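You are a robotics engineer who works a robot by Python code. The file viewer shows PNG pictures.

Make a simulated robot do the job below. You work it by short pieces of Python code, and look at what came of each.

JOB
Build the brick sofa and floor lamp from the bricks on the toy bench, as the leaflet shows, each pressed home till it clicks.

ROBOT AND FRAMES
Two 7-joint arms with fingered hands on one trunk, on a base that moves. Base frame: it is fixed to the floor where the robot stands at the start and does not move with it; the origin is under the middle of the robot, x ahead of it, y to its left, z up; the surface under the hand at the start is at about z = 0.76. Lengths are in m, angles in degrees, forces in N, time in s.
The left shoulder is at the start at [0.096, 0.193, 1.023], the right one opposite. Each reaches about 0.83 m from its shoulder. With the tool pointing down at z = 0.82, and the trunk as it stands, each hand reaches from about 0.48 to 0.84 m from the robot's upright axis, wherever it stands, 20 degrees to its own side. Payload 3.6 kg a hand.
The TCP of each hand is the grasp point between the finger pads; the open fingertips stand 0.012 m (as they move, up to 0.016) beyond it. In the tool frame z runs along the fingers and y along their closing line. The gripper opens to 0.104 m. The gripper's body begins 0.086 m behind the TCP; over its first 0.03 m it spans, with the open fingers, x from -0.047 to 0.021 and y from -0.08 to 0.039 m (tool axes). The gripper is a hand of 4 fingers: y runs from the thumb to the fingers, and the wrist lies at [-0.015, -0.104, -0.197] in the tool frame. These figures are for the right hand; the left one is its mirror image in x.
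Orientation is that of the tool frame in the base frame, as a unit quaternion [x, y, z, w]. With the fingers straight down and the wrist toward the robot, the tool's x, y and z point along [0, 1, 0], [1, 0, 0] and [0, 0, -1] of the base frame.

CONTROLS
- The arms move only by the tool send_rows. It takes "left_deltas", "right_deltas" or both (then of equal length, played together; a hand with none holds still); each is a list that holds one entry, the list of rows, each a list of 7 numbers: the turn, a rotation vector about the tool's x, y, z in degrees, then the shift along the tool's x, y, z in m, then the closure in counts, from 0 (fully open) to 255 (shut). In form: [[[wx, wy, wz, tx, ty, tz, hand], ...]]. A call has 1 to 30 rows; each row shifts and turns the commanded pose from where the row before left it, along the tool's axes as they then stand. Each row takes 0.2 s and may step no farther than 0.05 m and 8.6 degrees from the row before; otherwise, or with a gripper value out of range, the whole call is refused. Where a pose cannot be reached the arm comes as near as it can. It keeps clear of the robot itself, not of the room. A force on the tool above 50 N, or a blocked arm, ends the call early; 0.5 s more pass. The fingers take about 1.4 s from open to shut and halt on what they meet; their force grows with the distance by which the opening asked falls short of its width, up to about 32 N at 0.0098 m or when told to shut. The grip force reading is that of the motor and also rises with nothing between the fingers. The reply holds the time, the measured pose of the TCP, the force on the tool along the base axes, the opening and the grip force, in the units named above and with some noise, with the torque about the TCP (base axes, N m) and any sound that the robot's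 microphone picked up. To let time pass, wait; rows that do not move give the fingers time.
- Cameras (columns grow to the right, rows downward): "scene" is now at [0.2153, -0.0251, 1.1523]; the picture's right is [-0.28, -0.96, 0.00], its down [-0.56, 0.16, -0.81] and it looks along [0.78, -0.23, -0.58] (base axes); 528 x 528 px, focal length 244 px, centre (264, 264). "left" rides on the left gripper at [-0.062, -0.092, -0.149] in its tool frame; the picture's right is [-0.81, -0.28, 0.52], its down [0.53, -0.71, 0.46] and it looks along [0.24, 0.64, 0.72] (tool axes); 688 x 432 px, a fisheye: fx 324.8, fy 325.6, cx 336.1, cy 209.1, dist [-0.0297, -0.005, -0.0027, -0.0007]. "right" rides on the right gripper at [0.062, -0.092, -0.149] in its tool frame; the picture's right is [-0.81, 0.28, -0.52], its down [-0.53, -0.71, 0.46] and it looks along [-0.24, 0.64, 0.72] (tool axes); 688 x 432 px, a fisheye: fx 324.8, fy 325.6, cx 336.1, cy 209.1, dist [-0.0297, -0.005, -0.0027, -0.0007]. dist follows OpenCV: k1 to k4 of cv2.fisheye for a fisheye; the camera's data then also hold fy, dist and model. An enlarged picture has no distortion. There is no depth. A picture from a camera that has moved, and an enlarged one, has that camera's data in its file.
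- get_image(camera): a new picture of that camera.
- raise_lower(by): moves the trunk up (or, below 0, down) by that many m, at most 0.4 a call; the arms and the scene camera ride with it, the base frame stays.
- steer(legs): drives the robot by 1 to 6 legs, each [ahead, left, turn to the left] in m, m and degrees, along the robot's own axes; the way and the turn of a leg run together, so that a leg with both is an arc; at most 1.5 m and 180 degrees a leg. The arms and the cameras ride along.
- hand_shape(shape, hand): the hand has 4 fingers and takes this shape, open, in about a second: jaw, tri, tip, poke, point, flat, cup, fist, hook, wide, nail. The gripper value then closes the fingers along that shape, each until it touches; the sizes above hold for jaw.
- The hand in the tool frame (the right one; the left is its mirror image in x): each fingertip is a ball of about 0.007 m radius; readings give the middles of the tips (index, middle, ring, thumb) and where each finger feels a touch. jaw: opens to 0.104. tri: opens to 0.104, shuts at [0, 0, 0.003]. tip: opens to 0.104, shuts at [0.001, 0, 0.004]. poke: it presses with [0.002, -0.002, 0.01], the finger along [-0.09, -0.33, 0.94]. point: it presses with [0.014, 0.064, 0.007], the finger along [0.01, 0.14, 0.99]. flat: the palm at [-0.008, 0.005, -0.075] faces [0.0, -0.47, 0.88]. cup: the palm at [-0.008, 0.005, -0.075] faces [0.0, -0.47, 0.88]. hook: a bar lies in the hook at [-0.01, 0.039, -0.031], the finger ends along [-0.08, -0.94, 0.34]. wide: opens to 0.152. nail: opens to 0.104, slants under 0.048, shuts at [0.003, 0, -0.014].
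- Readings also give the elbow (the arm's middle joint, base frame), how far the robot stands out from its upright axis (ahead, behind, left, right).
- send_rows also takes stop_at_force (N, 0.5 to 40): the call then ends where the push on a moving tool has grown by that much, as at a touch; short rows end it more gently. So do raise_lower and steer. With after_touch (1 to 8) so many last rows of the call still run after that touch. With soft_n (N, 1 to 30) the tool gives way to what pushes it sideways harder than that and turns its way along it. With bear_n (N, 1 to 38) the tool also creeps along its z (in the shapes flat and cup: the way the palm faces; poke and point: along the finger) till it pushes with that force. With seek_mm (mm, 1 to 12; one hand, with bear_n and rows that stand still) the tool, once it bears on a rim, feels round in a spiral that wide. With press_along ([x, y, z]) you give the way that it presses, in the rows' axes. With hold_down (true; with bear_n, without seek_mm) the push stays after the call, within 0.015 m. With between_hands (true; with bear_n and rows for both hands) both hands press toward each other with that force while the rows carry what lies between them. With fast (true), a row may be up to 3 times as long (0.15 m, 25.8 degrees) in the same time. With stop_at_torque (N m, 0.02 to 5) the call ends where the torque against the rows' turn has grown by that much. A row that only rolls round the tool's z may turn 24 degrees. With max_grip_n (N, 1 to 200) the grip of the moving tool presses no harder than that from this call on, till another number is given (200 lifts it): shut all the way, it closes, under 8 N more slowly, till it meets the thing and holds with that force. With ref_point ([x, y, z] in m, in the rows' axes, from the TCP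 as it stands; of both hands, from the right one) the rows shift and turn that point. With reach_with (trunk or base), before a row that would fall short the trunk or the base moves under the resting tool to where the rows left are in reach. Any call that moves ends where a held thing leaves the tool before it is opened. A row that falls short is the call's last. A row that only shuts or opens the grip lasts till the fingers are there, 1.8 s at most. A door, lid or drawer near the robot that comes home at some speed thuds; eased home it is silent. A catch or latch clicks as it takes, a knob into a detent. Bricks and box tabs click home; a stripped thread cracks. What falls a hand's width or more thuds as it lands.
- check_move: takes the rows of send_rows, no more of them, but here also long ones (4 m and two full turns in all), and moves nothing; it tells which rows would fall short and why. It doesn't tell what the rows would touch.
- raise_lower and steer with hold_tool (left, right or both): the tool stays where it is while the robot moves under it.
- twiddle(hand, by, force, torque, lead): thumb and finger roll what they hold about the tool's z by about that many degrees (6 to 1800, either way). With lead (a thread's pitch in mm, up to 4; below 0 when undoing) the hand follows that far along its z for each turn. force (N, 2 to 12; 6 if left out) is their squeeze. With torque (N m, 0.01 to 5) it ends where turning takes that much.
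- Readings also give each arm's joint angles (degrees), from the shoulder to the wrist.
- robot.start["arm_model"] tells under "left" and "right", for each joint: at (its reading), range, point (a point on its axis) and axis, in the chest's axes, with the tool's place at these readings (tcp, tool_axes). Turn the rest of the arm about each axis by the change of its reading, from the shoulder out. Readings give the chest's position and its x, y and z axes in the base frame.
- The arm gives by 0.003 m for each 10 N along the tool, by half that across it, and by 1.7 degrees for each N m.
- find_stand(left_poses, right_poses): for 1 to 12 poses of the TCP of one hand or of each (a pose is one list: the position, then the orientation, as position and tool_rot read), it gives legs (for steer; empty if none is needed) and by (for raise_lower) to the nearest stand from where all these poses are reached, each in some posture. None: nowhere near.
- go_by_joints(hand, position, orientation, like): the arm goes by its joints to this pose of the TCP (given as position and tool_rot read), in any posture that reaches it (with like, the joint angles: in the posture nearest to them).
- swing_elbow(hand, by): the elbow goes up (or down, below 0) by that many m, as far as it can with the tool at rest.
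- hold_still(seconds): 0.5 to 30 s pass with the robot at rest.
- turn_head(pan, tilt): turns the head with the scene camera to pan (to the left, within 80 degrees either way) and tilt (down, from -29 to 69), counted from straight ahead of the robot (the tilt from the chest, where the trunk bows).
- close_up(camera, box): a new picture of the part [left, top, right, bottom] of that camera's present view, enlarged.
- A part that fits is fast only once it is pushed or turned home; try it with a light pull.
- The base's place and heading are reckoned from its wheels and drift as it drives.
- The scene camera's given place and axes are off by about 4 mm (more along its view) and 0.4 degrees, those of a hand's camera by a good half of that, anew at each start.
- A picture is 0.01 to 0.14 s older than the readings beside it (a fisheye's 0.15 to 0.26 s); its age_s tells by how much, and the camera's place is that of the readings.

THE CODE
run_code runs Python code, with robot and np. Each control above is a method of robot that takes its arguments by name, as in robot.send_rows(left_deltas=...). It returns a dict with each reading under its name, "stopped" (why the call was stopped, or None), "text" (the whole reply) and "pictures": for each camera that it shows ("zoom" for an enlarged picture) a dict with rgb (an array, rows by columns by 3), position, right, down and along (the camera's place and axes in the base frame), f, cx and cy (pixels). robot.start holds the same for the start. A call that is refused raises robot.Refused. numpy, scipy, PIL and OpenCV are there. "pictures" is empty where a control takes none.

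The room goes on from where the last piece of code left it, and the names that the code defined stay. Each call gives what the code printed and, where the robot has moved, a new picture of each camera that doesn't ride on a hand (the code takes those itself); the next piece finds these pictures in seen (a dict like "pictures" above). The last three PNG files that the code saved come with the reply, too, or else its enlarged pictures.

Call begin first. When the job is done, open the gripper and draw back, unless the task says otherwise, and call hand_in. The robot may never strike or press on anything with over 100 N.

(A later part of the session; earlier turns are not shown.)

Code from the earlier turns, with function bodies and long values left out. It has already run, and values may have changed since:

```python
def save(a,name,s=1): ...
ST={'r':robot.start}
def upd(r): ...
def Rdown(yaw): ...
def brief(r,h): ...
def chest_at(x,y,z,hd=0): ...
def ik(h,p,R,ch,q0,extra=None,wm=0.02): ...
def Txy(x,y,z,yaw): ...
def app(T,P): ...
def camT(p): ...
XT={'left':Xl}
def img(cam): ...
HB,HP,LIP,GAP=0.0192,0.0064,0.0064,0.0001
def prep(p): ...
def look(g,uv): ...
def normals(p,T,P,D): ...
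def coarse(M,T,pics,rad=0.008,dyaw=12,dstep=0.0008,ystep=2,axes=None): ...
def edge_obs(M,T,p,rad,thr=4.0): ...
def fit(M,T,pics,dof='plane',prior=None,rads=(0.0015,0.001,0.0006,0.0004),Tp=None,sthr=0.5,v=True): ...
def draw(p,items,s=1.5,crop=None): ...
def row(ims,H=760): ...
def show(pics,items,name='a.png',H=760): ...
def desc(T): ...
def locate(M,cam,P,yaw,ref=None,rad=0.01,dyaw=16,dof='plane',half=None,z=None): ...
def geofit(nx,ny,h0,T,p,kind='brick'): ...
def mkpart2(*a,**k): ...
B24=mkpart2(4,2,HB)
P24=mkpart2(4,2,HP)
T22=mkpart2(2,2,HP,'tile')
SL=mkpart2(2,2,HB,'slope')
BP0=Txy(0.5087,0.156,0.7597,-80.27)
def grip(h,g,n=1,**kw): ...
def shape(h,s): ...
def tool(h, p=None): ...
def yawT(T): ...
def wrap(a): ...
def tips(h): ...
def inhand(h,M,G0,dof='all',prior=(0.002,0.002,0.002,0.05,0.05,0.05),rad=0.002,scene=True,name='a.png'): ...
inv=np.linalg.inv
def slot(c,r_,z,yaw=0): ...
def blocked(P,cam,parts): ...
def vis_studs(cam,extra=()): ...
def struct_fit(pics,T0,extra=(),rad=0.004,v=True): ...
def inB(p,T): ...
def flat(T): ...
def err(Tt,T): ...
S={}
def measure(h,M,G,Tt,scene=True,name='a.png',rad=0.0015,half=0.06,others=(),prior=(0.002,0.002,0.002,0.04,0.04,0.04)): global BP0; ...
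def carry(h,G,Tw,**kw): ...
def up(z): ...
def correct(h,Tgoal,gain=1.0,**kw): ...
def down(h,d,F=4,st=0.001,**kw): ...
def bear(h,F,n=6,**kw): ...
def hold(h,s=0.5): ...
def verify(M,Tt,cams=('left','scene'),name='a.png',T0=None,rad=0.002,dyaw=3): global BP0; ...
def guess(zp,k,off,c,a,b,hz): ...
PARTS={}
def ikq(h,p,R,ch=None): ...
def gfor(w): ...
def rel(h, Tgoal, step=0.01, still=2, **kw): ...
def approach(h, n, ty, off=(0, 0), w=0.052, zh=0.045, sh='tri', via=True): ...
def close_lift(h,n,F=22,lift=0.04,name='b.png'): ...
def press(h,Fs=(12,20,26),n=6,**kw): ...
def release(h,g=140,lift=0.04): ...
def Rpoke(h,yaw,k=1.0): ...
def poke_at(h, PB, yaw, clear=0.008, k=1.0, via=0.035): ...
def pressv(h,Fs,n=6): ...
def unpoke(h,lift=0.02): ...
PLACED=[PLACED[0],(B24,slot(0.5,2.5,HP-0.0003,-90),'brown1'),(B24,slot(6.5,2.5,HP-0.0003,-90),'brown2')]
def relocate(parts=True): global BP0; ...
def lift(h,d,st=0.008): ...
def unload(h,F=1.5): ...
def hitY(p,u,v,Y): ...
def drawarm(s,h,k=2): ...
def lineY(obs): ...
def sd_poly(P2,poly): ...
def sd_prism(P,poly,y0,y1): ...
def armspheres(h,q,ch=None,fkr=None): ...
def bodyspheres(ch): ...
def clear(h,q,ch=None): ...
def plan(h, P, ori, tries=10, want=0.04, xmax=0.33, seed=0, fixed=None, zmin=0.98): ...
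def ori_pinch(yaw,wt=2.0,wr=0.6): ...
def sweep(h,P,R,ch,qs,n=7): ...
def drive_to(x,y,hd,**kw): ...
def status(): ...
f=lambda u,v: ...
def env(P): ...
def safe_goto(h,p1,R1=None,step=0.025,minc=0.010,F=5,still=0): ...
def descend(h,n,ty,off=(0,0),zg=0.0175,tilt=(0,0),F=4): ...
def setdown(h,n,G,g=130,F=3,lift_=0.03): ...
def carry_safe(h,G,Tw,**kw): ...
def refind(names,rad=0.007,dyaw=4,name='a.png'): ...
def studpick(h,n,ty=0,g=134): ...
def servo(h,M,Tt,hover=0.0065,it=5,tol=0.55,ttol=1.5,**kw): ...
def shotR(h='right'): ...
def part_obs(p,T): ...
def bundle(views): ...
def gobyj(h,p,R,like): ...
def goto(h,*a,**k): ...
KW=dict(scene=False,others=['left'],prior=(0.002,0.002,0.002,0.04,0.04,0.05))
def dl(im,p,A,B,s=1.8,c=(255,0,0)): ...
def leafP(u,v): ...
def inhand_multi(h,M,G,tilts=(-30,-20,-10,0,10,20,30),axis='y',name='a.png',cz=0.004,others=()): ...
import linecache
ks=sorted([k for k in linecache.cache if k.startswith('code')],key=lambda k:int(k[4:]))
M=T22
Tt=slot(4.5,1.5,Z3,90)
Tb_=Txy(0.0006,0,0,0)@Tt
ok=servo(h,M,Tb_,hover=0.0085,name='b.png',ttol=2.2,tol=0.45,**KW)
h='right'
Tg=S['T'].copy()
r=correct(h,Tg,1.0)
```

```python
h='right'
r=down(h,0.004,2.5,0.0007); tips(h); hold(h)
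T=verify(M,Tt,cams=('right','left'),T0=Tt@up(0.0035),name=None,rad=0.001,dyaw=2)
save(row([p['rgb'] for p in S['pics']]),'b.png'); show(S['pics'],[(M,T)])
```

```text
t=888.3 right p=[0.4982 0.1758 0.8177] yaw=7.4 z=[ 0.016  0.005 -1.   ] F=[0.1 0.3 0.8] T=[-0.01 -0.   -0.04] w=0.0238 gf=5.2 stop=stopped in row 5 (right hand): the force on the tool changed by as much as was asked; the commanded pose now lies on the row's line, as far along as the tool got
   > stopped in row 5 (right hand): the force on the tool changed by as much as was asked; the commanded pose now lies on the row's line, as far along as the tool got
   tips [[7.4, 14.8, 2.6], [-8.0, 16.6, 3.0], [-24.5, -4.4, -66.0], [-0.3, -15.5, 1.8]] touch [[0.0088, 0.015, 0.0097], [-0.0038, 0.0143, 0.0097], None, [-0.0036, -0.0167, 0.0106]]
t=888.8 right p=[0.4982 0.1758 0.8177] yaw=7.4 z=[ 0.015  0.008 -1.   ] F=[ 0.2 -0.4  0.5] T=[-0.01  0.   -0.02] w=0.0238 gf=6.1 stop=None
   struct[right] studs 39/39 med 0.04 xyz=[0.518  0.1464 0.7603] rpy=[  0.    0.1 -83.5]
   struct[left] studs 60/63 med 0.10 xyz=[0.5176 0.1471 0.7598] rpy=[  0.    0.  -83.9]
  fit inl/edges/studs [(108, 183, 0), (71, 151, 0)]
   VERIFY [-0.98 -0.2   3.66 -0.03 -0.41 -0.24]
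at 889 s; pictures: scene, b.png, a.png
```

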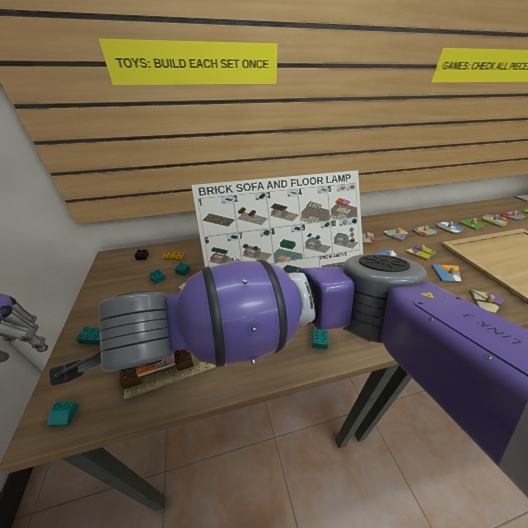

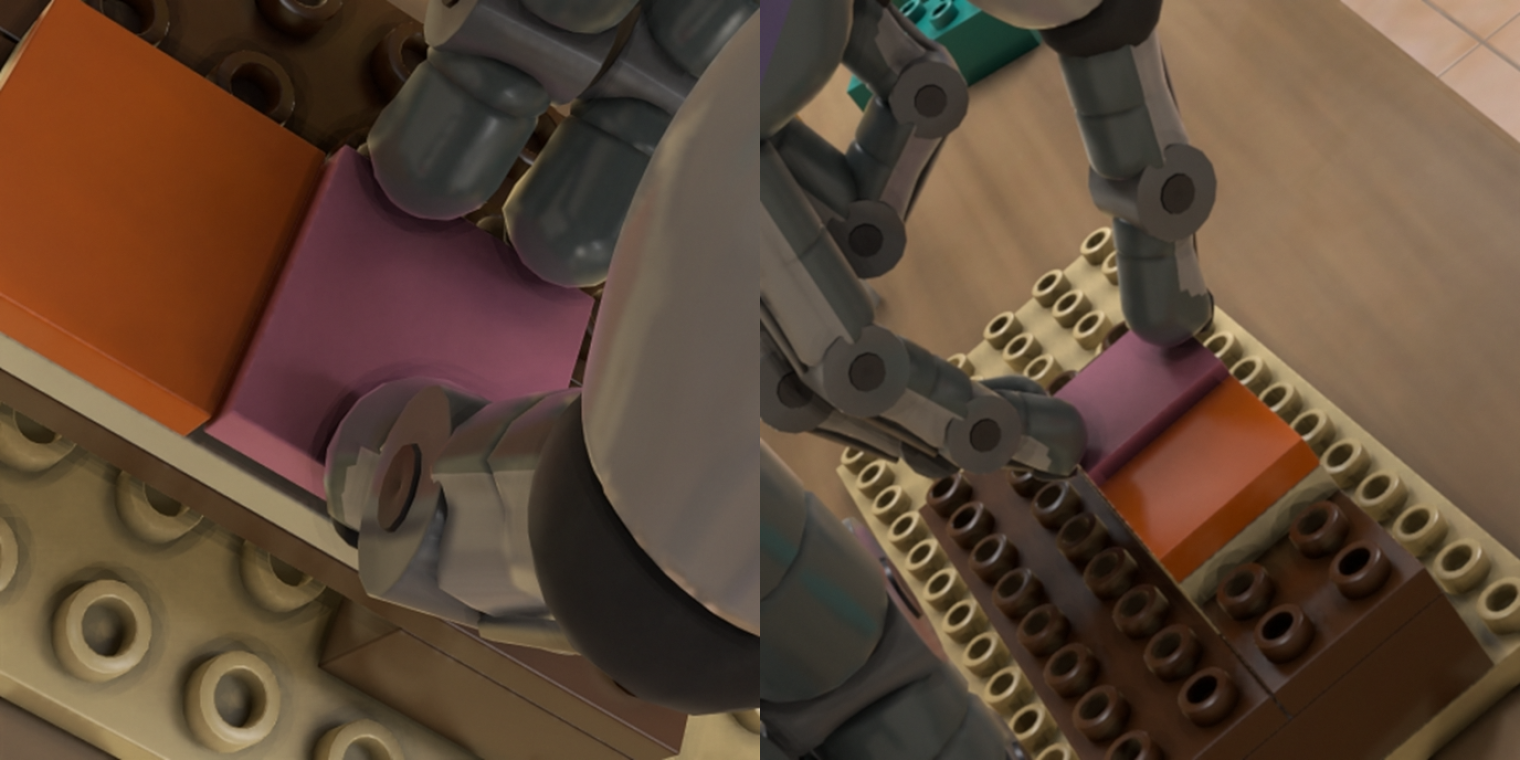

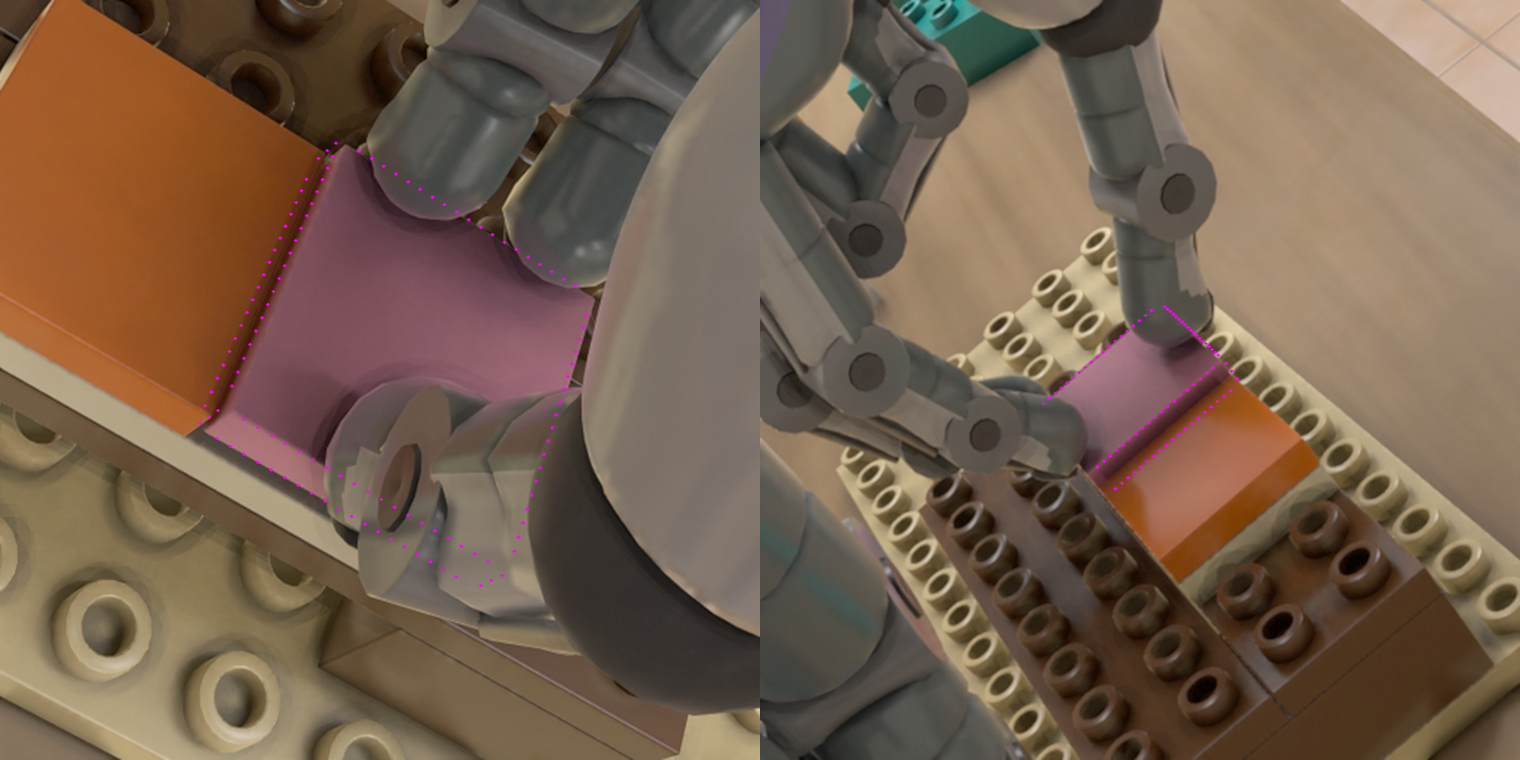

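```python
h='right'
ok=pressv(h,(5,10,14,18)); tips(h); print(ok)
T=verify(M,Tt,cams=('right','left'),T0=Tt@up(0.0 if ok else 0.002),name='a.png')
```

```text
t=890.1 right p=[0.4983 0.1758 0.8172] yaw=7.4 z=[ 0.015  0.008 -1.   ] F=[-0.2 -0.2  4.5] T=[ 0.    0.02 -0.01] w=0.0241 gf=5.7 stop=None
t=891.8 right p=[0.498  0.1781 0.8144] yaw=7.4 z=[ 0.02   0.012 -1.   ] F=[ 1.1 -0.8  8. ] T=[-0.01 -0.   -0.02] w=0.0244 gf=6.2 stop=None
t=893.2 right p=[0.4988 0.1779 0.8127] yaw=7.3 z=[ 0.017  0.011 -1.   ] F=[-1.8 -2.2 14.6] T=[-0.01  0.17 -0.03] w=0.0249 gf=5.8 stop=None
   > heard: click
   tips [[7.4, 14.8, 2.6], [-8.0, 16.6, 3.0], [-24.5, -4.4, -66.0], [-0.5, -16.7, 0.8]] touch [[0.008, 0.0139, 0.0083], [-0.0054, 0.0137, 0.0096], None, [-0.0015, -0.017, 0.0097]]
True
   struct[right] studs 39/39 med 0.04 xyz=[0.5176 0.1468 0.7606] rpy=[  0.2   0.1 -83.6]
   struct[left] studs 57/60 med 0.10 xyz=[0.5165 0.1466 0.7597] rpy=[  0.2   0.1 -83.9]
  fit inl/edges/studs [(75, 183, 0), (72, 119, 0)]
   VERIFY [-0.19  0.02  0.18  0.02  0.16  0.11]
at 893 s; pictures: scene, a.png
```

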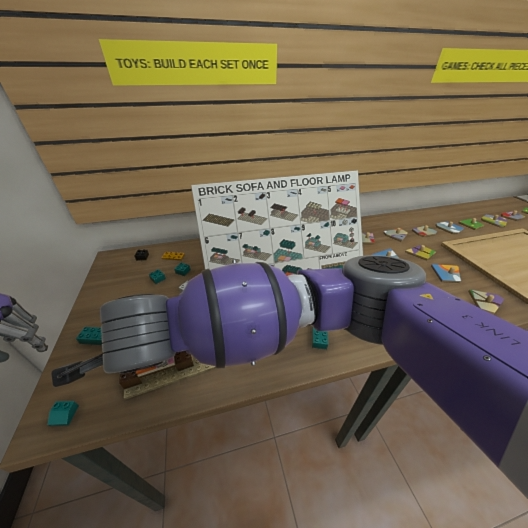

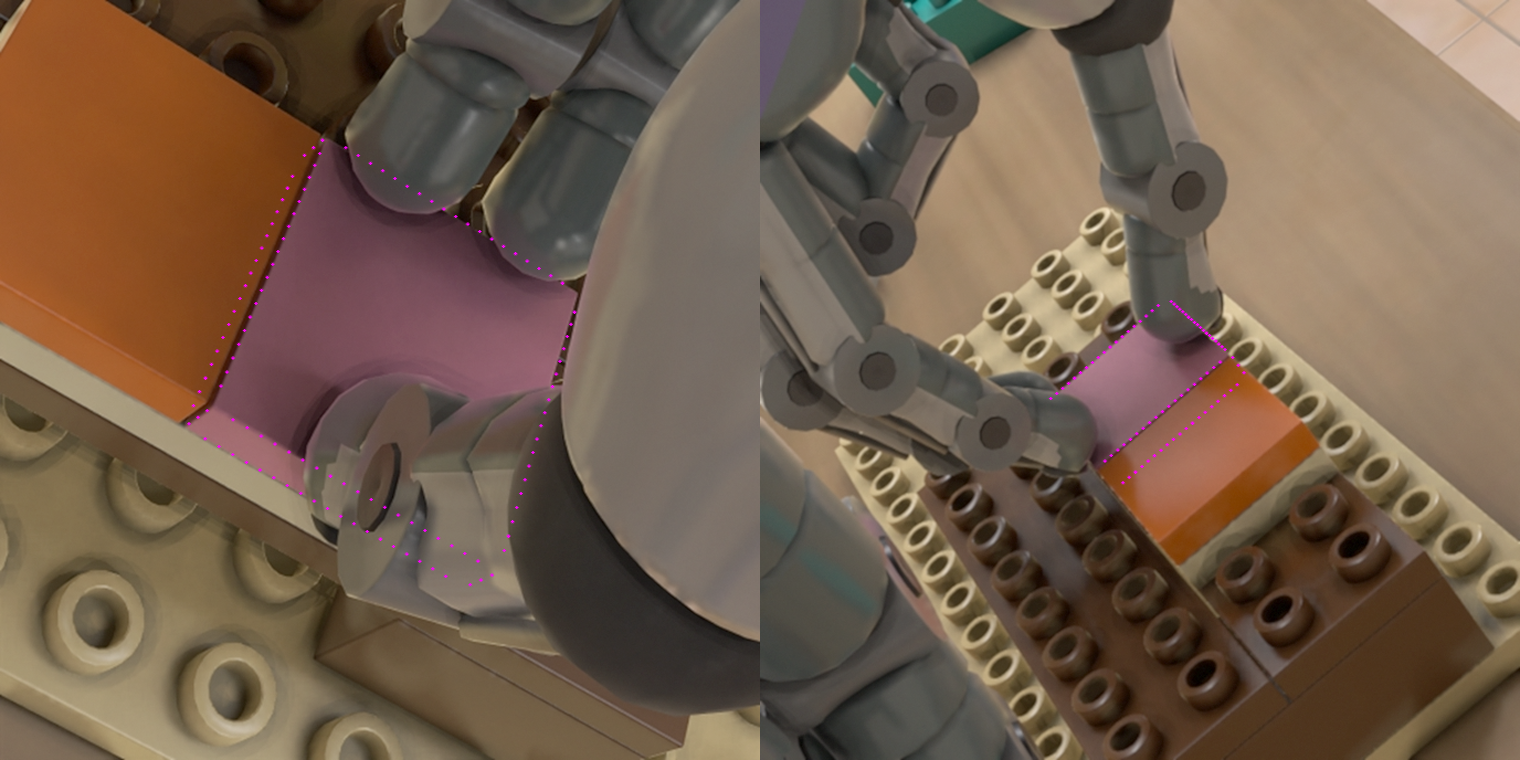

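```python
h='right'
unload(h); r=grip(h,190,2); brief(r,h); r=down(h,-0.008,None,0.002); r=lift(h,0.04)
T=verify(M,Tt,cams=('right','left'),name='a.png')
PLACED.append((T22,Tt,'pink')); PARTS.pop('pink')
r=goto('left',[0.50,0.40,0.93],Rdown(-80))
r=goto('right',[0.47,-0.25,0.93],Rdown(0))
refind(['teal1','teal2','teal3','tslope1','tslope2'],name='b.png')
for st_ in [(0.003,0.08),(0.09,0.08),(0.06,-0.02),(0.03,-0.05)]:
    c_=chest_at(st_[0],st_[1],1.105,0); ql=np.array(ST['r']['left_joint angles']); qr=np.array(ST['r']['right_joint angles'])
    print(st_)
    for nm,hh,P,yw in [('teal1','left',PARTS['teal1'][1][:3,3]+[0,0,0.033],-24),('teal3','left',PARTS['teal3'][1][:3,3]+[0,0,0.033],-109),('s1','left',app(BP0@slot(1.5,3.5,0.065),[0,0,0]),-84),('s2','left',app(BP0@slot(5.5,3.5,0.065),[0,0,0]),-84),('s2','right',app(BP0@slot(5.5,3.5,0.065),[0,0,0]),-84)]:
        q,e,m=ik(hh,P,Rdown(yw),c_,ql if hh=='left' else qr); print('   ',nm,hh,q.round(0),round(e,4),round(m),clear(hh,q,c_))
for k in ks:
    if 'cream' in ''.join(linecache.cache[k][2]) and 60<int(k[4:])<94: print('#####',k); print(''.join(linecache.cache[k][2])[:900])
```

```text
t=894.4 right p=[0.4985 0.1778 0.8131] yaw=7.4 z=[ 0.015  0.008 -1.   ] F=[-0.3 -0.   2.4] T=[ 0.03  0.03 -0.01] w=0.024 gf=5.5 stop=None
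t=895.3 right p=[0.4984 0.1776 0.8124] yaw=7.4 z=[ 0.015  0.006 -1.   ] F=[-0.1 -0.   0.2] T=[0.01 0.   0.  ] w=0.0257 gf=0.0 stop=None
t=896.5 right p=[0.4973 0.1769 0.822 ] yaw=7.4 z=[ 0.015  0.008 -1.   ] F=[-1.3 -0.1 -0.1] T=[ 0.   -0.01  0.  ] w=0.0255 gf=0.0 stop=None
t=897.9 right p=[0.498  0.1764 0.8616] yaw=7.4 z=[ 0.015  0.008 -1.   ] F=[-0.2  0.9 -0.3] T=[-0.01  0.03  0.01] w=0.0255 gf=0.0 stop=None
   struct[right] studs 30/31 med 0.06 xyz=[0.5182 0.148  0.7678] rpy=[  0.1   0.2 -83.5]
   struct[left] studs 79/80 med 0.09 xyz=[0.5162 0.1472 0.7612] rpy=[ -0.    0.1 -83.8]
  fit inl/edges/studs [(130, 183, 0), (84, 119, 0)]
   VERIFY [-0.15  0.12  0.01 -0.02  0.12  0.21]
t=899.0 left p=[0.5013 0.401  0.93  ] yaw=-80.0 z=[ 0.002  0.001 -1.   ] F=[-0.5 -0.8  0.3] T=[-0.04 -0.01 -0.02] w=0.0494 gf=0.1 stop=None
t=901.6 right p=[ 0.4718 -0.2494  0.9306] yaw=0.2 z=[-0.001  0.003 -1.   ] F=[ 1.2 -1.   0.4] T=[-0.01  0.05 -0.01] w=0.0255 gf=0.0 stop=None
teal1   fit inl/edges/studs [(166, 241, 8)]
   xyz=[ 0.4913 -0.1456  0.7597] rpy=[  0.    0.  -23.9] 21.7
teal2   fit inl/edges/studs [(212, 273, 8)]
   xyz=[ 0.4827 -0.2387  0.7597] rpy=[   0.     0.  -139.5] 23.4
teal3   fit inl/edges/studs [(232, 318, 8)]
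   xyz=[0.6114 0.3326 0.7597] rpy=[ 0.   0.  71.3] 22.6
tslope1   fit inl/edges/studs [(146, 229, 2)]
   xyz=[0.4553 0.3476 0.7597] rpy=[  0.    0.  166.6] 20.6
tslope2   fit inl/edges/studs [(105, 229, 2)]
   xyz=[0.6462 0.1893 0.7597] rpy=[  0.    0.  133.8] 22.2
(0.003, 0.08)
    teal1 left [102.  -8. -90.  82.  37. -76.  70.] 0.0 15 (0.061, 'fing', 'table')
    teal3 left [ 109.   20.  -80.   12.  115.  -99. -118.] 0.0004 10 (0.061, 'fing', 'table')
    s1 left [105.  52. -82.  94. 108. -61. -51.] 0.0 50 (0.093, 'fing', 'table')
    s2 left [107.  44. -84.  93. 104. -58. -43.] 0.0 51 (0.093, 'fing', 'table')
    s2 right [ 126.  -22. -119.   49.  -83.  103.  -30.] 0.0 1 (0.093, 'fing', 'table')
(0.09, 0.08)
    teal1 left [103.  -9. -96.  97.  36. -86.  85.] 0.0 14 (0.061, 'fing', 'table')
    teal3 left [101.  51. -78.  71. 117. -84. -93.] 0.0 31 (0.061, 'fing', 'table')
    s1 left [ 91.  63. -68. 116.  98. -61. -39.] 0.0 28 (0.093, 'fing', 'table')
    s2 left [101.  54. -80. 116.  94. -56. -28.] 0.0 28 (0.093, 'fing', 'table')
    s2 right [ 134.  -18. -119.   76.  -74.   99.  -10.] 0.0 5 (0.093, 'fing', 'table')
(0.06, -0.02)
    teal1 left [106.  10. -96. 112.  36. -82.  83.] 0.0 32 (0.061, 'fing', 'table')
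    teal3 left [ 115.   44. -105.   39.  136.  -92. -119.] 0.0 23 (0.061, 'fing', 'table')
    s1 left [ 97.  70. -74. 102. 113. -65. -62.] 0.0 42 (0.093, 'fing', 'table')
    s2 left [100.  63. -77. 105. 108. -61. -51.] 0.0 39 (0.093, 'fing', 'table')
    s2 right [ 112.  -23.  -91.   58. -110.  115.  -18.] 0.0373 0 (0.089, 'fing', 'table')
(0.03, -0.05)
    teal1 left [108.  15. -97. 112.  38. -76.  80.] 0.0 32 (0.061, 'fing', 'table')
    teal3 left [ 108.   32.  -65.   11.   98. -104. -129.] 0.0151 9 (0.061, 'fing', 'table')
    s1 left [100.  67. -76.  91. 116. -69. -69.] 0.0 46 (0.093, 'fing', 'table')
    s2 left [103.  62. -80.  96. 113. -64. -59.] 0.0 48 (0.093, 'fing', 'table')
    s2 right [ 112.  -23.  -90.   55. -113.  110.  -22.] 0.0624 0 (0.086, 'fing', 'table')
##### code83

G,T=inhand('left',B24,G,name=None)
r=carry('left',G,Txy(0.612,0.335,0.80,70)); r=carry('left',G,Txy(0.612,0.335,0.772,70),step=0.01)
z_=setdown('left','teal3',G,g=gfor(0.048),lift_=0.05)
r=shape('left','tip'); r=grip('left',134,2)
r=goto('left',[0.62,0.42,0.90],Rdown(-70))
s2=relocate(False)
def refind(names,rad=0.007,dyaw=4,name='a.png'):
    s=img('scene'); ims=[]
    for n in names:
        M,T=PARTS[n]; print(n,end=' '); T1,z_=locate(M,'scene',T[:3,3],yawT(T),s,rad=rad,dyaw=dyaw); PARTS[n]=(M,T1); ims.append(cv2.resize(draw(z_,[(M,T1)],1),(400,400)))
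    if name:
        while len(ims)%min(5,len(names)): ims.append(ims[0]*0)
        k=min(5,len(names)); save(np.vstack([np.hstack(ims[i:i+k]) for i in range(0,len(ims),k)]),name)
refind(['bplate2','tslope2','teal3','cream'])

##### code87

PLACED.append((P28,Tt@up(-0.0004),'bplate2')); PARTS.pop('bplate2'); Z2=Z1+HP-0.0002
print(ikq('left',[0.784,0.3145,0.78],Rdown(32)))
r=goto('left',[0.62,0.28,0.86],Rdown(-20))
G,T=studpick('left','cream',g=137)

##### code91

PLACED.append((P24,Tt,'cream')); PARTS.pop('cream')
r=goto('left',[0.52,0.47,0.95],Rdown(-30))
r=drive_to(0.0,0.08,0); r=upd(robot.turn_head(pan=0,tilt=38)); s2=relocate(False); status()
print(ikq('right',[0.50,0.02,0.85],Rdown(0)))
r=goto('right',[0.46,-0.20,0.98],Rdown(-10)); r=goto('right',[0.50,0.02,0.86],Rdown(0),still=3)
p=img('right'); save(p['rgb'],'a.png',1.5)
at 902 s; pictures: scene, a.png, b.png
```

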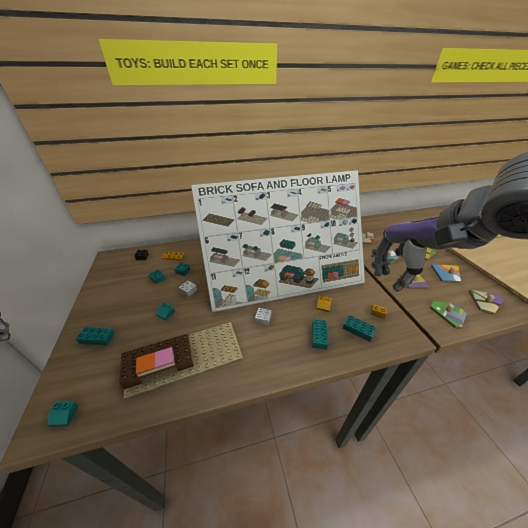

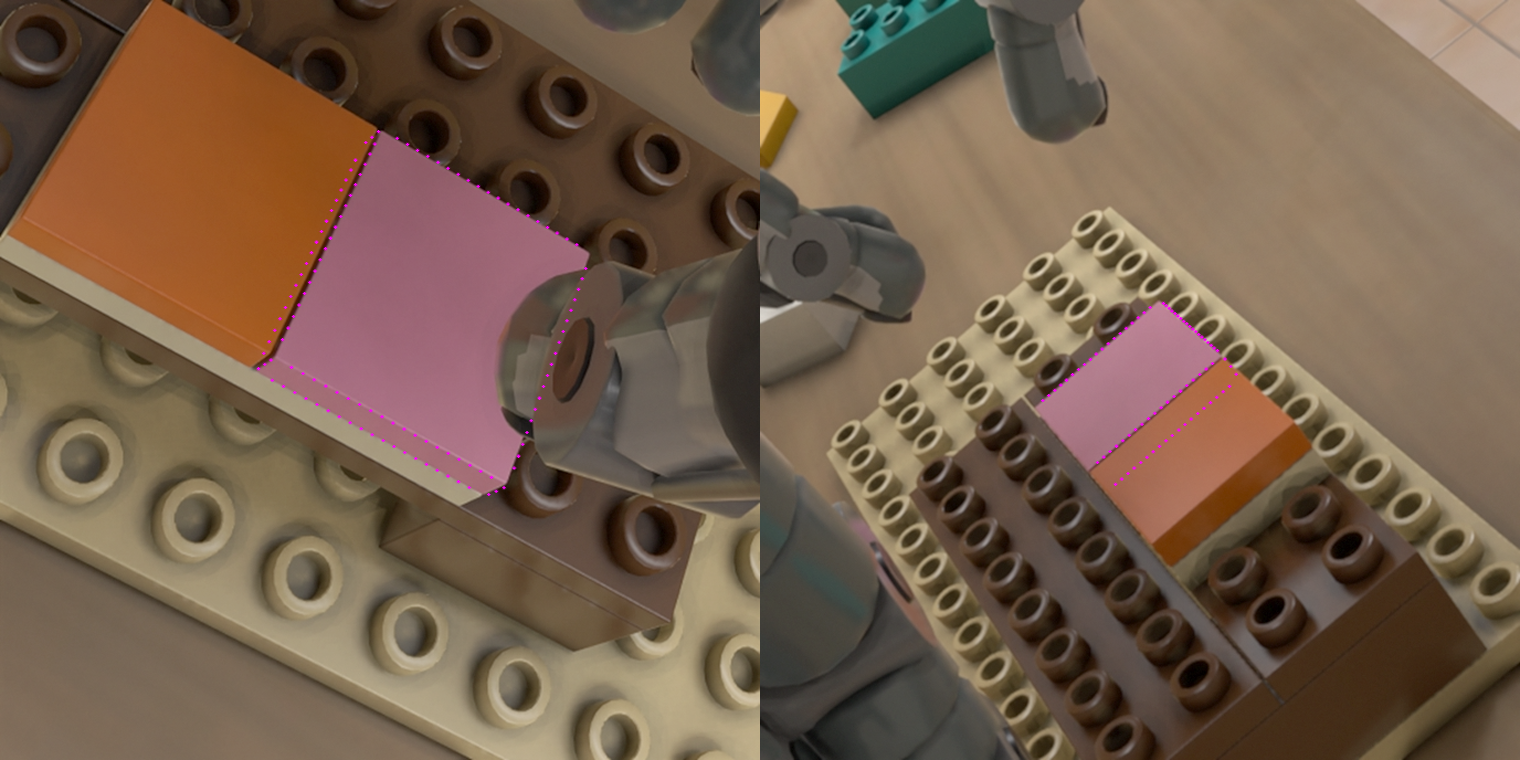

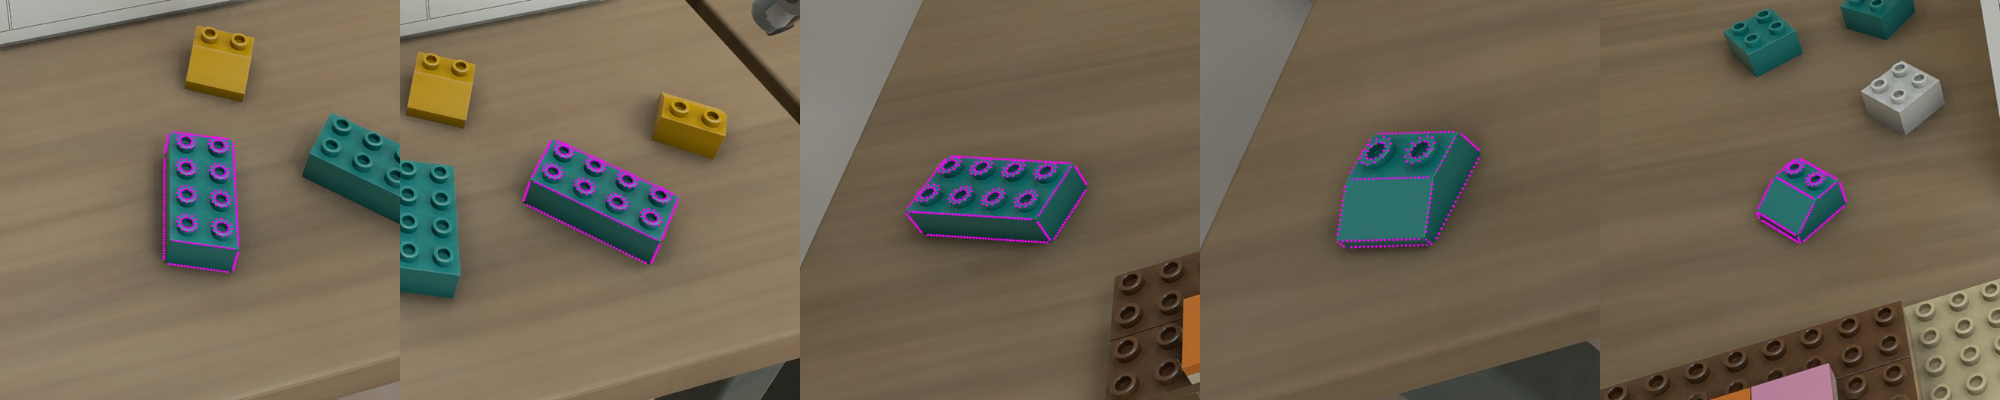

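```python
r=goto('right',[0.42,-0.32,0.96],Rdown(-10))
r=drive_to(0.075,0.0,0); r=upd(robot.turn_head(pan=12,tilt=45)); s2=relocate(True); status()
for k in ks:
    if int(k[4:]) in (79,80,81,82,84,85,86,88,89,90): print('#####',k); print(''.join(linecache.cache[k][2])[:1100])
```

```text
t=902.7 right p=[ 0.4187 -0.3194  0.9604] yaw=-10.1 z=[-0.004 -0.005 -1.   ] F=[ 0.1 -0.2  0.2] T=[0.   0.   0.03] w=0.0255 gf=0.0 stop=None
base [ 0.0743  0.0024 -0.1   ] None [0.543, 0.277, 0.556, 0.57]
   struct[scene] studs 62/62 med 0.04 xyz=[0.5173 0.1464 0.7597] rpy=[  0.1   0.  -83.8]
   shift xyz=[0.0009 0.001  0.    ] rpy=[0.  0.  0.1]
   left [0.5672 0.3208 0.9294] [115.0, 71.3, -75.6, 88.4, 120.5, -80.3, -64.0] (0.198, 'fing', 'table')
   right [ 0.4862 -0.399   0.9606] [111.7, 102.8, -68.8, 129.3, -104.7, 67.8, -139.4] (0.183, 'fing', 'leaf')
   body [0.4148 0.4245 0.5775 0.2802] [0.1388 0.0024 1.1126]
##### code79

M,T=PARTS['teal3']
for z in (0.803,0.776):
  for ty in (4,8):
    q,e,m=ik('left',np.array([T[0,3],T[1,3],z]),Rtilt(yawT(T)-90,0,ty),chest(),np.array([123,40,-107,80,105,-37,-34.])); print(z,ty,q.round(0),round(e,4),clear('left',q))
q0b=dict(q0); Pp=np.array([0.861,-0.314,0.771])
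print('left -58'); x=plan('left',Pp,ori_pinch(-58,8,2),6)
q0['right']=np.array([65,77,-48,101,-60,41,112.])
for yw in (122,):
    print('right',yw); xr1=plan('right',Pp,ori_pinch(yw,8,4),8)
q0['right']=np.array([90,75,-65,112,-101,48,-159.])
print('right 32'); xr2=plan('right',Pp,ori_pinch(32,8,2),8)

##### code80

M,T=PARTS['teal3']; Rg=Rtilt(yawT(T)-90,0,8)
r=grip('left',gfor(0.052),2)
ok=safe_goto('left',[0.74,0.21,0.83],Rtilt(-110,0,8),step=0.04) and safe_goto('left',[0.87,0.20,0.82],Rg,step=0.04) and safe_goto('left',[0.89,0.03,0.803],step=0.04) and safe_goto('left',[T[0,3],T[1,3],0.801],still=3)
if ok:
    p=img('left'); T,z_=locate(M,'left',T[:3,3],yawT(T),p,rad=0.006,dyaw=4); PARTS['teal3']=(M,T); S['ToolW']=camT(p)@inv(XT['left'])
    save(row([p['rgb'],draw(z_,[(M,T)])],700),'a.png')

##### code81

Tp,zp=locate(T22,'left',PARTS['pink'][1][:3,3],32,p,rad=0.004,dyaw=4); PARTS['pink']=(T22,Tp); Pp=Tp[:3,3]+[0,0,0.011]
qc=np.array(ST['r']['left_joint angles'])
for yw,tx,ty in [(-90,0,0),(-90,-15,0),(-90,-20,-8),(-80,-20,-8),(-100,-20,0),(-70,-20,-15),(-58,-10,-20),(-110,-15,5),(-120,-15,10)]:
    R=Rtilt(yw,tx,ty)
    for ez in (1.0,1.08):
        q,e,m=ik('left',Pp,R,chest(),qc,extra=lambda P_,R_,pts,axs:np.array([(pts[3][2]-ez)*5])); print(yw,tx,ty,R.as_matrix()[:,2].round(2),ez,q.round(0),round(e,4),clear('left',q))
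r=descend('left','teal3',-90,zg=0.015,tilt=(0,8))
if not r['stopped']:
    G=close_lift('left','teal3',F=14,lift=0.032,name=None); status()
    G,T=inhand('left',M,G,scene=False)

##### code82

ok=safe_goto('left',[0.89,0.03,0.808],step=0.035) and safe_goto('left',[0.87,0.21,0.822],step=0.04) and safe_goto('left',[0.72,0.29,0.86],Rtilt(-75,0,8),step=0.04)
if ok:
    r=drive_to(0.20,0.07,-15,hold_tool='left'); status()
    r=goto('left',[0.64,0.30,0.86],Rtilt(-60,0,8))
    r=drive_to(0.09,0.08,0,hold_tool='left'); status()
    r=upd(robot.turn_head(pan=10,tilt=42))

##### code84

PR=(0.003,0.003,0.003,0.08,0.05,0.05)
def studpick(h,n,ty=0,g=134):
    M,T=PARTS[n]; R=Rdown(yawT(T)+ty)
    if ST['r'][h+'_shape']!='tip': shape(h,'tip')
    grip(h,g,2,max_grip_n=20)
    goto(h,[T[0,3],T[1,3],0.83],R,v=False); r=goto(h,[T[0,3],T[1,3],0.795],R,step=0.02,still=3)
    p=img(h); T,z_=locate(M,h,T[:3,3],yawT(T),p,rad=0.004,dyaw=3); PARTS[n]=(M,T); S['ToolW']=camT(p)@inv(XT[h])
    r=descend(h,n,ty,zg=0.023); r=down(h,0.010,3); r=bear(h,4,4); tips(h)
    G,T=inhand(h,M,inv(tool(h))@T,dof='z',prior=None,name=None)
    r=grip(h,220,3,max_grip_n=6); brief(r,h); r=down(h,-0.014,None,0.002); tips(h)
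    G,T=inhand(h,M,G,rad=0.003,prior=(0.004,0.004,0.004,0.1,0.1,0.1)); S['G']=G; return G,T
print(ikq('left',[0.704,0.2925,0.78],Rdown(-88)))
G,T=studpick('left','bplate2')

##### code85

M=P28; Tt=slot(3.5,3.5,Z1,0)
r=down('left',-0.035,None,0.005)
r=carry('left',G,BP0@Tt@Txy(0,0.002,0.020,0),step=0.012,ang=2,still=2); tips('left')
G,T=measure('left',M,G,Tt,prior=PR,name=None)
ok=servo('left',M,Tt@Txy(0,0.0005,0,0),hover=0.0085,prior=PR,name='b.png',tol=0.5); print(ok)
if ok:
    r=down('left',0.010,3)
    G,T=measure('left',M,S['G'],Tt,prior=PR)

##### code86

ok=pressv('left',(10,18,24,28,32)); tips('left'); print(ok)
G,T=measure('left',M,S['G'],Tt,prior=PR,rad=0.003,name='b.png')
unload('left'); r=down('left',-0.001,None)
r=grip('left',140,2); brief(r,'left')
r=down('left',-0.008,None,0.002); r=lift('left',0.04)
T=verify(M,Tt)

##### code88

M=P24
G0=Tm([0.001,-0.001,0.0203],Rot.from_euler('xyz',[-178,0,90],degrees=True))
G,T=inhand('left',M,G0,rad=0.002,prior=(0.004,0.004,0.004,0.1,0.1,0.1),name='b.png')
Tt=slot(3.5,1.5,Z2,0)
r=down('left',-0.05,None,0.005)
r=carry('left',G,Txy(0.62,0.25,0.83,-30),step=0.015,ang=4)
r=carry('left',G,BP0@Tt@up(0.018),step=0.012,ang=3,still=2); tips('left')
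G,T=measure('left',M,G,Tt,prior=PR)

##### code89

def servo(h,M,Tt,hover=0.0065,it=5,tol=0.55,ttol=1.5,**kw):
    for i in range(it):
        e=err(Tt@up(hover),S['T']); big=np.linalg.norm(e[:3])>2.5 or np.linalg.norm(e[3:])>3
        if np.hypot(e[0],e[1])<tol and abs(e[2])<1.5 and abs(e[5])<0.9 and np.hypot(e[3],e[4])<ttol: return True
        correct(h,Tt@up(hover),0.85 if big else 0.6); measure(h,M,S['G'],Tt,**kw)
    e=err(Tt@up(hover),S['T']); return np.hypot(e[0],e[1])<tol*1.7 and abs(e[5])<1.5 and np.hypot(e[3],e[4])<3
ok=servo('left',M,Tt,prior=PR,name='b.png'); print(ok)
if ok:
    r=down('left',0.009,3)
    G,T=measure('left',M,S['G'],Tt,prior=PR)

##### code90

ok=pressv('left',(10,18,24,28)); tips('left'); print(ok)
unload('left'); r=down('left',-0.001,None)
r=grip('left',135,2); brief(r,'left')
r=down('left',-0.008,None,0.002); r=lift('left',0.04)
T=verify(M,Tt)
at 906 s; pictures: scene, 1496_zoom.png
```

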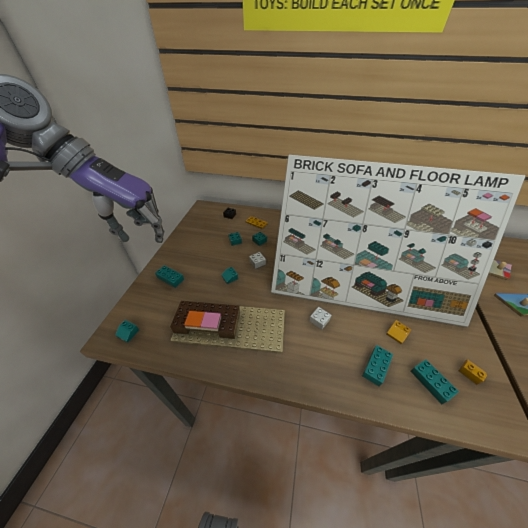

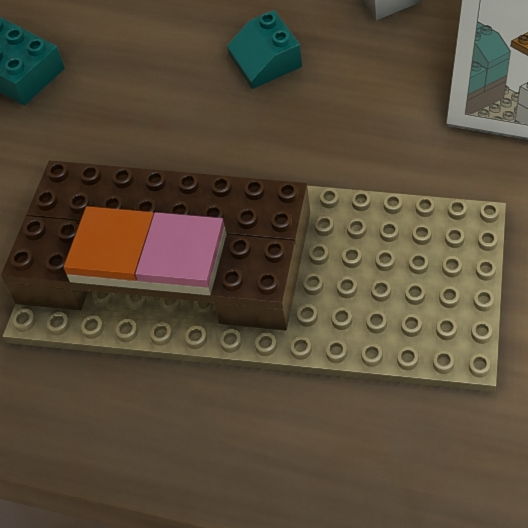

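```python
def studpick(h,n,ty=0,g=137,F=7):
    M,T=PARTS[n]; R=Rdown(yawT(T)+ty); dz=M['h']-HP
    if ST['r'][h+'_shape']!='tip': shape(h,'tip')
    grip(h,g,2,max_grip_n=20)
    goto(h,[T[0,3],T[1,3],0.83+dz],R,v=False); r=goto(h,[T[0,3],T[1,3],0.795+dz],R,step=0.02,still=3)
    p=img(h); T,z_=locate(M,h,T[:3,3],yawT(T),p,rad=0.004,dyaw=3); PARTS[n]=(M,T); S['ToolW']=camT(p)@inv(XT[h])
    r=descend(h,n,ty,zg=0.023+dz); r=down(h,0.010,3); r=bear(h,4,4); tips(h)
    G,T=inhand(h,M,inv(tool(h))@T,dof='z',prior=None,name='b.png')
    r=grip(h,220,3,max_grip_n=F); brief(r,h); r=down(h,-0.014,None,0.002); tips(h)
    G=Txy(0,0,0,0)@G; G[2,3]=0.0203+dz
    G,T=inhand(h,M,G,rad=0.003,prior=(0.004,0.004,0.004,0.1,0.1,0.1)); S['G']=G; return G,T
def setyaw(n,target):
    # choose among a part's symmetric poses the one whose yaw is nearest to target
    M,T=PARTS[n]; st=90 if (M['nx']==M['ny'] and M is not SL) else 180
    k=round((target-yawT(T))/st); PARTS[n]=(M,T@Txy(0,0,0,k*st)); print(n,'yaw',round(yawT(PARTS[n][1]),1))
print(B24['h'],P24['h'])
refind(['teal3'],name=None); setyaw('teal3',-100)
G,T=studpick('left','teal3')
```

```text
0.0192 0.0064
teal3   fit inl/edges/studs [(196, 318, 8)]
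   xyz=[0.6126 0.3328 0.7597] rpy=[ 0.   0.  71.2] 22.3
teal3 yaw -108.8
t=908.6 left p=[0.6131 0.3337 0.8084] yaw=-108.8 z=[-0.002  0.006 -1.   ] F=[0.4 0.8 0.9] T=[ 0.   -0.01 -0.01] w=0.0479 gf=0.0 stop=None
  fit inl/edges/studs [(263, 318, 4)]
   xyz=[0.6118 0.3332 0.7597] rpy=[   0.     0.  -108.8] 21.1
t=909.8 left p=[0.6117 0.3321 0.7953] yaw=-108.8 z=[ 0.    -0.002 -1.   ] F=[ 0.  -0.5 -0.2] T=[-0.02 -0.01 -0.03] w=0.0479 gf=0.0 stop=None
t=911.9 left p=[0.6125 0.3313 0.7898] yaw=-108.8 z=[ 0.002  0.    -1.   ] F=[-0.   1.   3.1] T=[ 0.04 -0.04  0.  ] w=0.0474 gf=0.1 stop=stopped in row 8 (left hand): the force on the tool changed by as much as was asked; the commanded pose now lies on the row's line, as far along as the tool got
   > stopped in row 8 (left hand): the force on the tool changed by as much as was asked; the commanded pose now lies on the row's line, as far along as the tool got
t=912.9 left p=[0.612  0.3321 0.7896] yaw=-108.8 z=[ 0.    -0.004 -1.   ] F=[0.9 0.2 3.1] T=[-0.04 -0.01  0.03] w=0.0484 gf=0.1 stop=None
   tips [[-0.2, 30.8, 4.1], [8.3, -2.8, -47.0], [25.5, -6.9, -55.8], [0.7, -32.4, 3.3]] touch [[-0.0004, 0.0306, 0.0099], None, None, [0.0009, -0.0306, 0.0084]]
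  fit inl/edges/studs [(252, 318, 3)]
   world xyz=[0.6124 0.3338 0.7592] rpy=[   0.     0.2 -108.8] in hand xyz=[0.0001 0.0004 0.0301] rpy=[179.9  -0.2  90. ]
t=914.0 left p=[0.6118 0.3318 0.7911] yaw=-108.8 z=[ 0.002 -0.004 -1.   ] F=[ 0.4 -0.1  6.2] T=[ 0.05 -0.02  0.03] w=0.0443 gf=4.9 stop=None
t=915.7 left p=[0.6106 0.3314 0.8018] yaw=-108.8 z=[ 0.    -0.002 -1.   ] F=[-0.2  0.1 -0.4] T=[-0.04 -0.02  0.01] w=0.0373 gf=7.5 stop=None
   tips [[-0.1, 22.5, 3.6], [8.0, -2.6, -59.2], [25.4, -3.6, -64.8], [0.0, -26.9, 3.2]] touch [[-0.0001, 0.0238, 0.0111], None, None, [0.0003, -0.0295, 0.0103]]
  fit inl/edges/studs [(264, 318, 2)]
   world xyz=[0.6141 0.3343 0.7682] rpy=[   1.2    0.2 -108.7] in hand xyz=[ 0.0016 -0.0013  0.0333] rpy=[-178.8   -0.3   89.8]
at 916 s; pictures: scene, b.png, a.png
```

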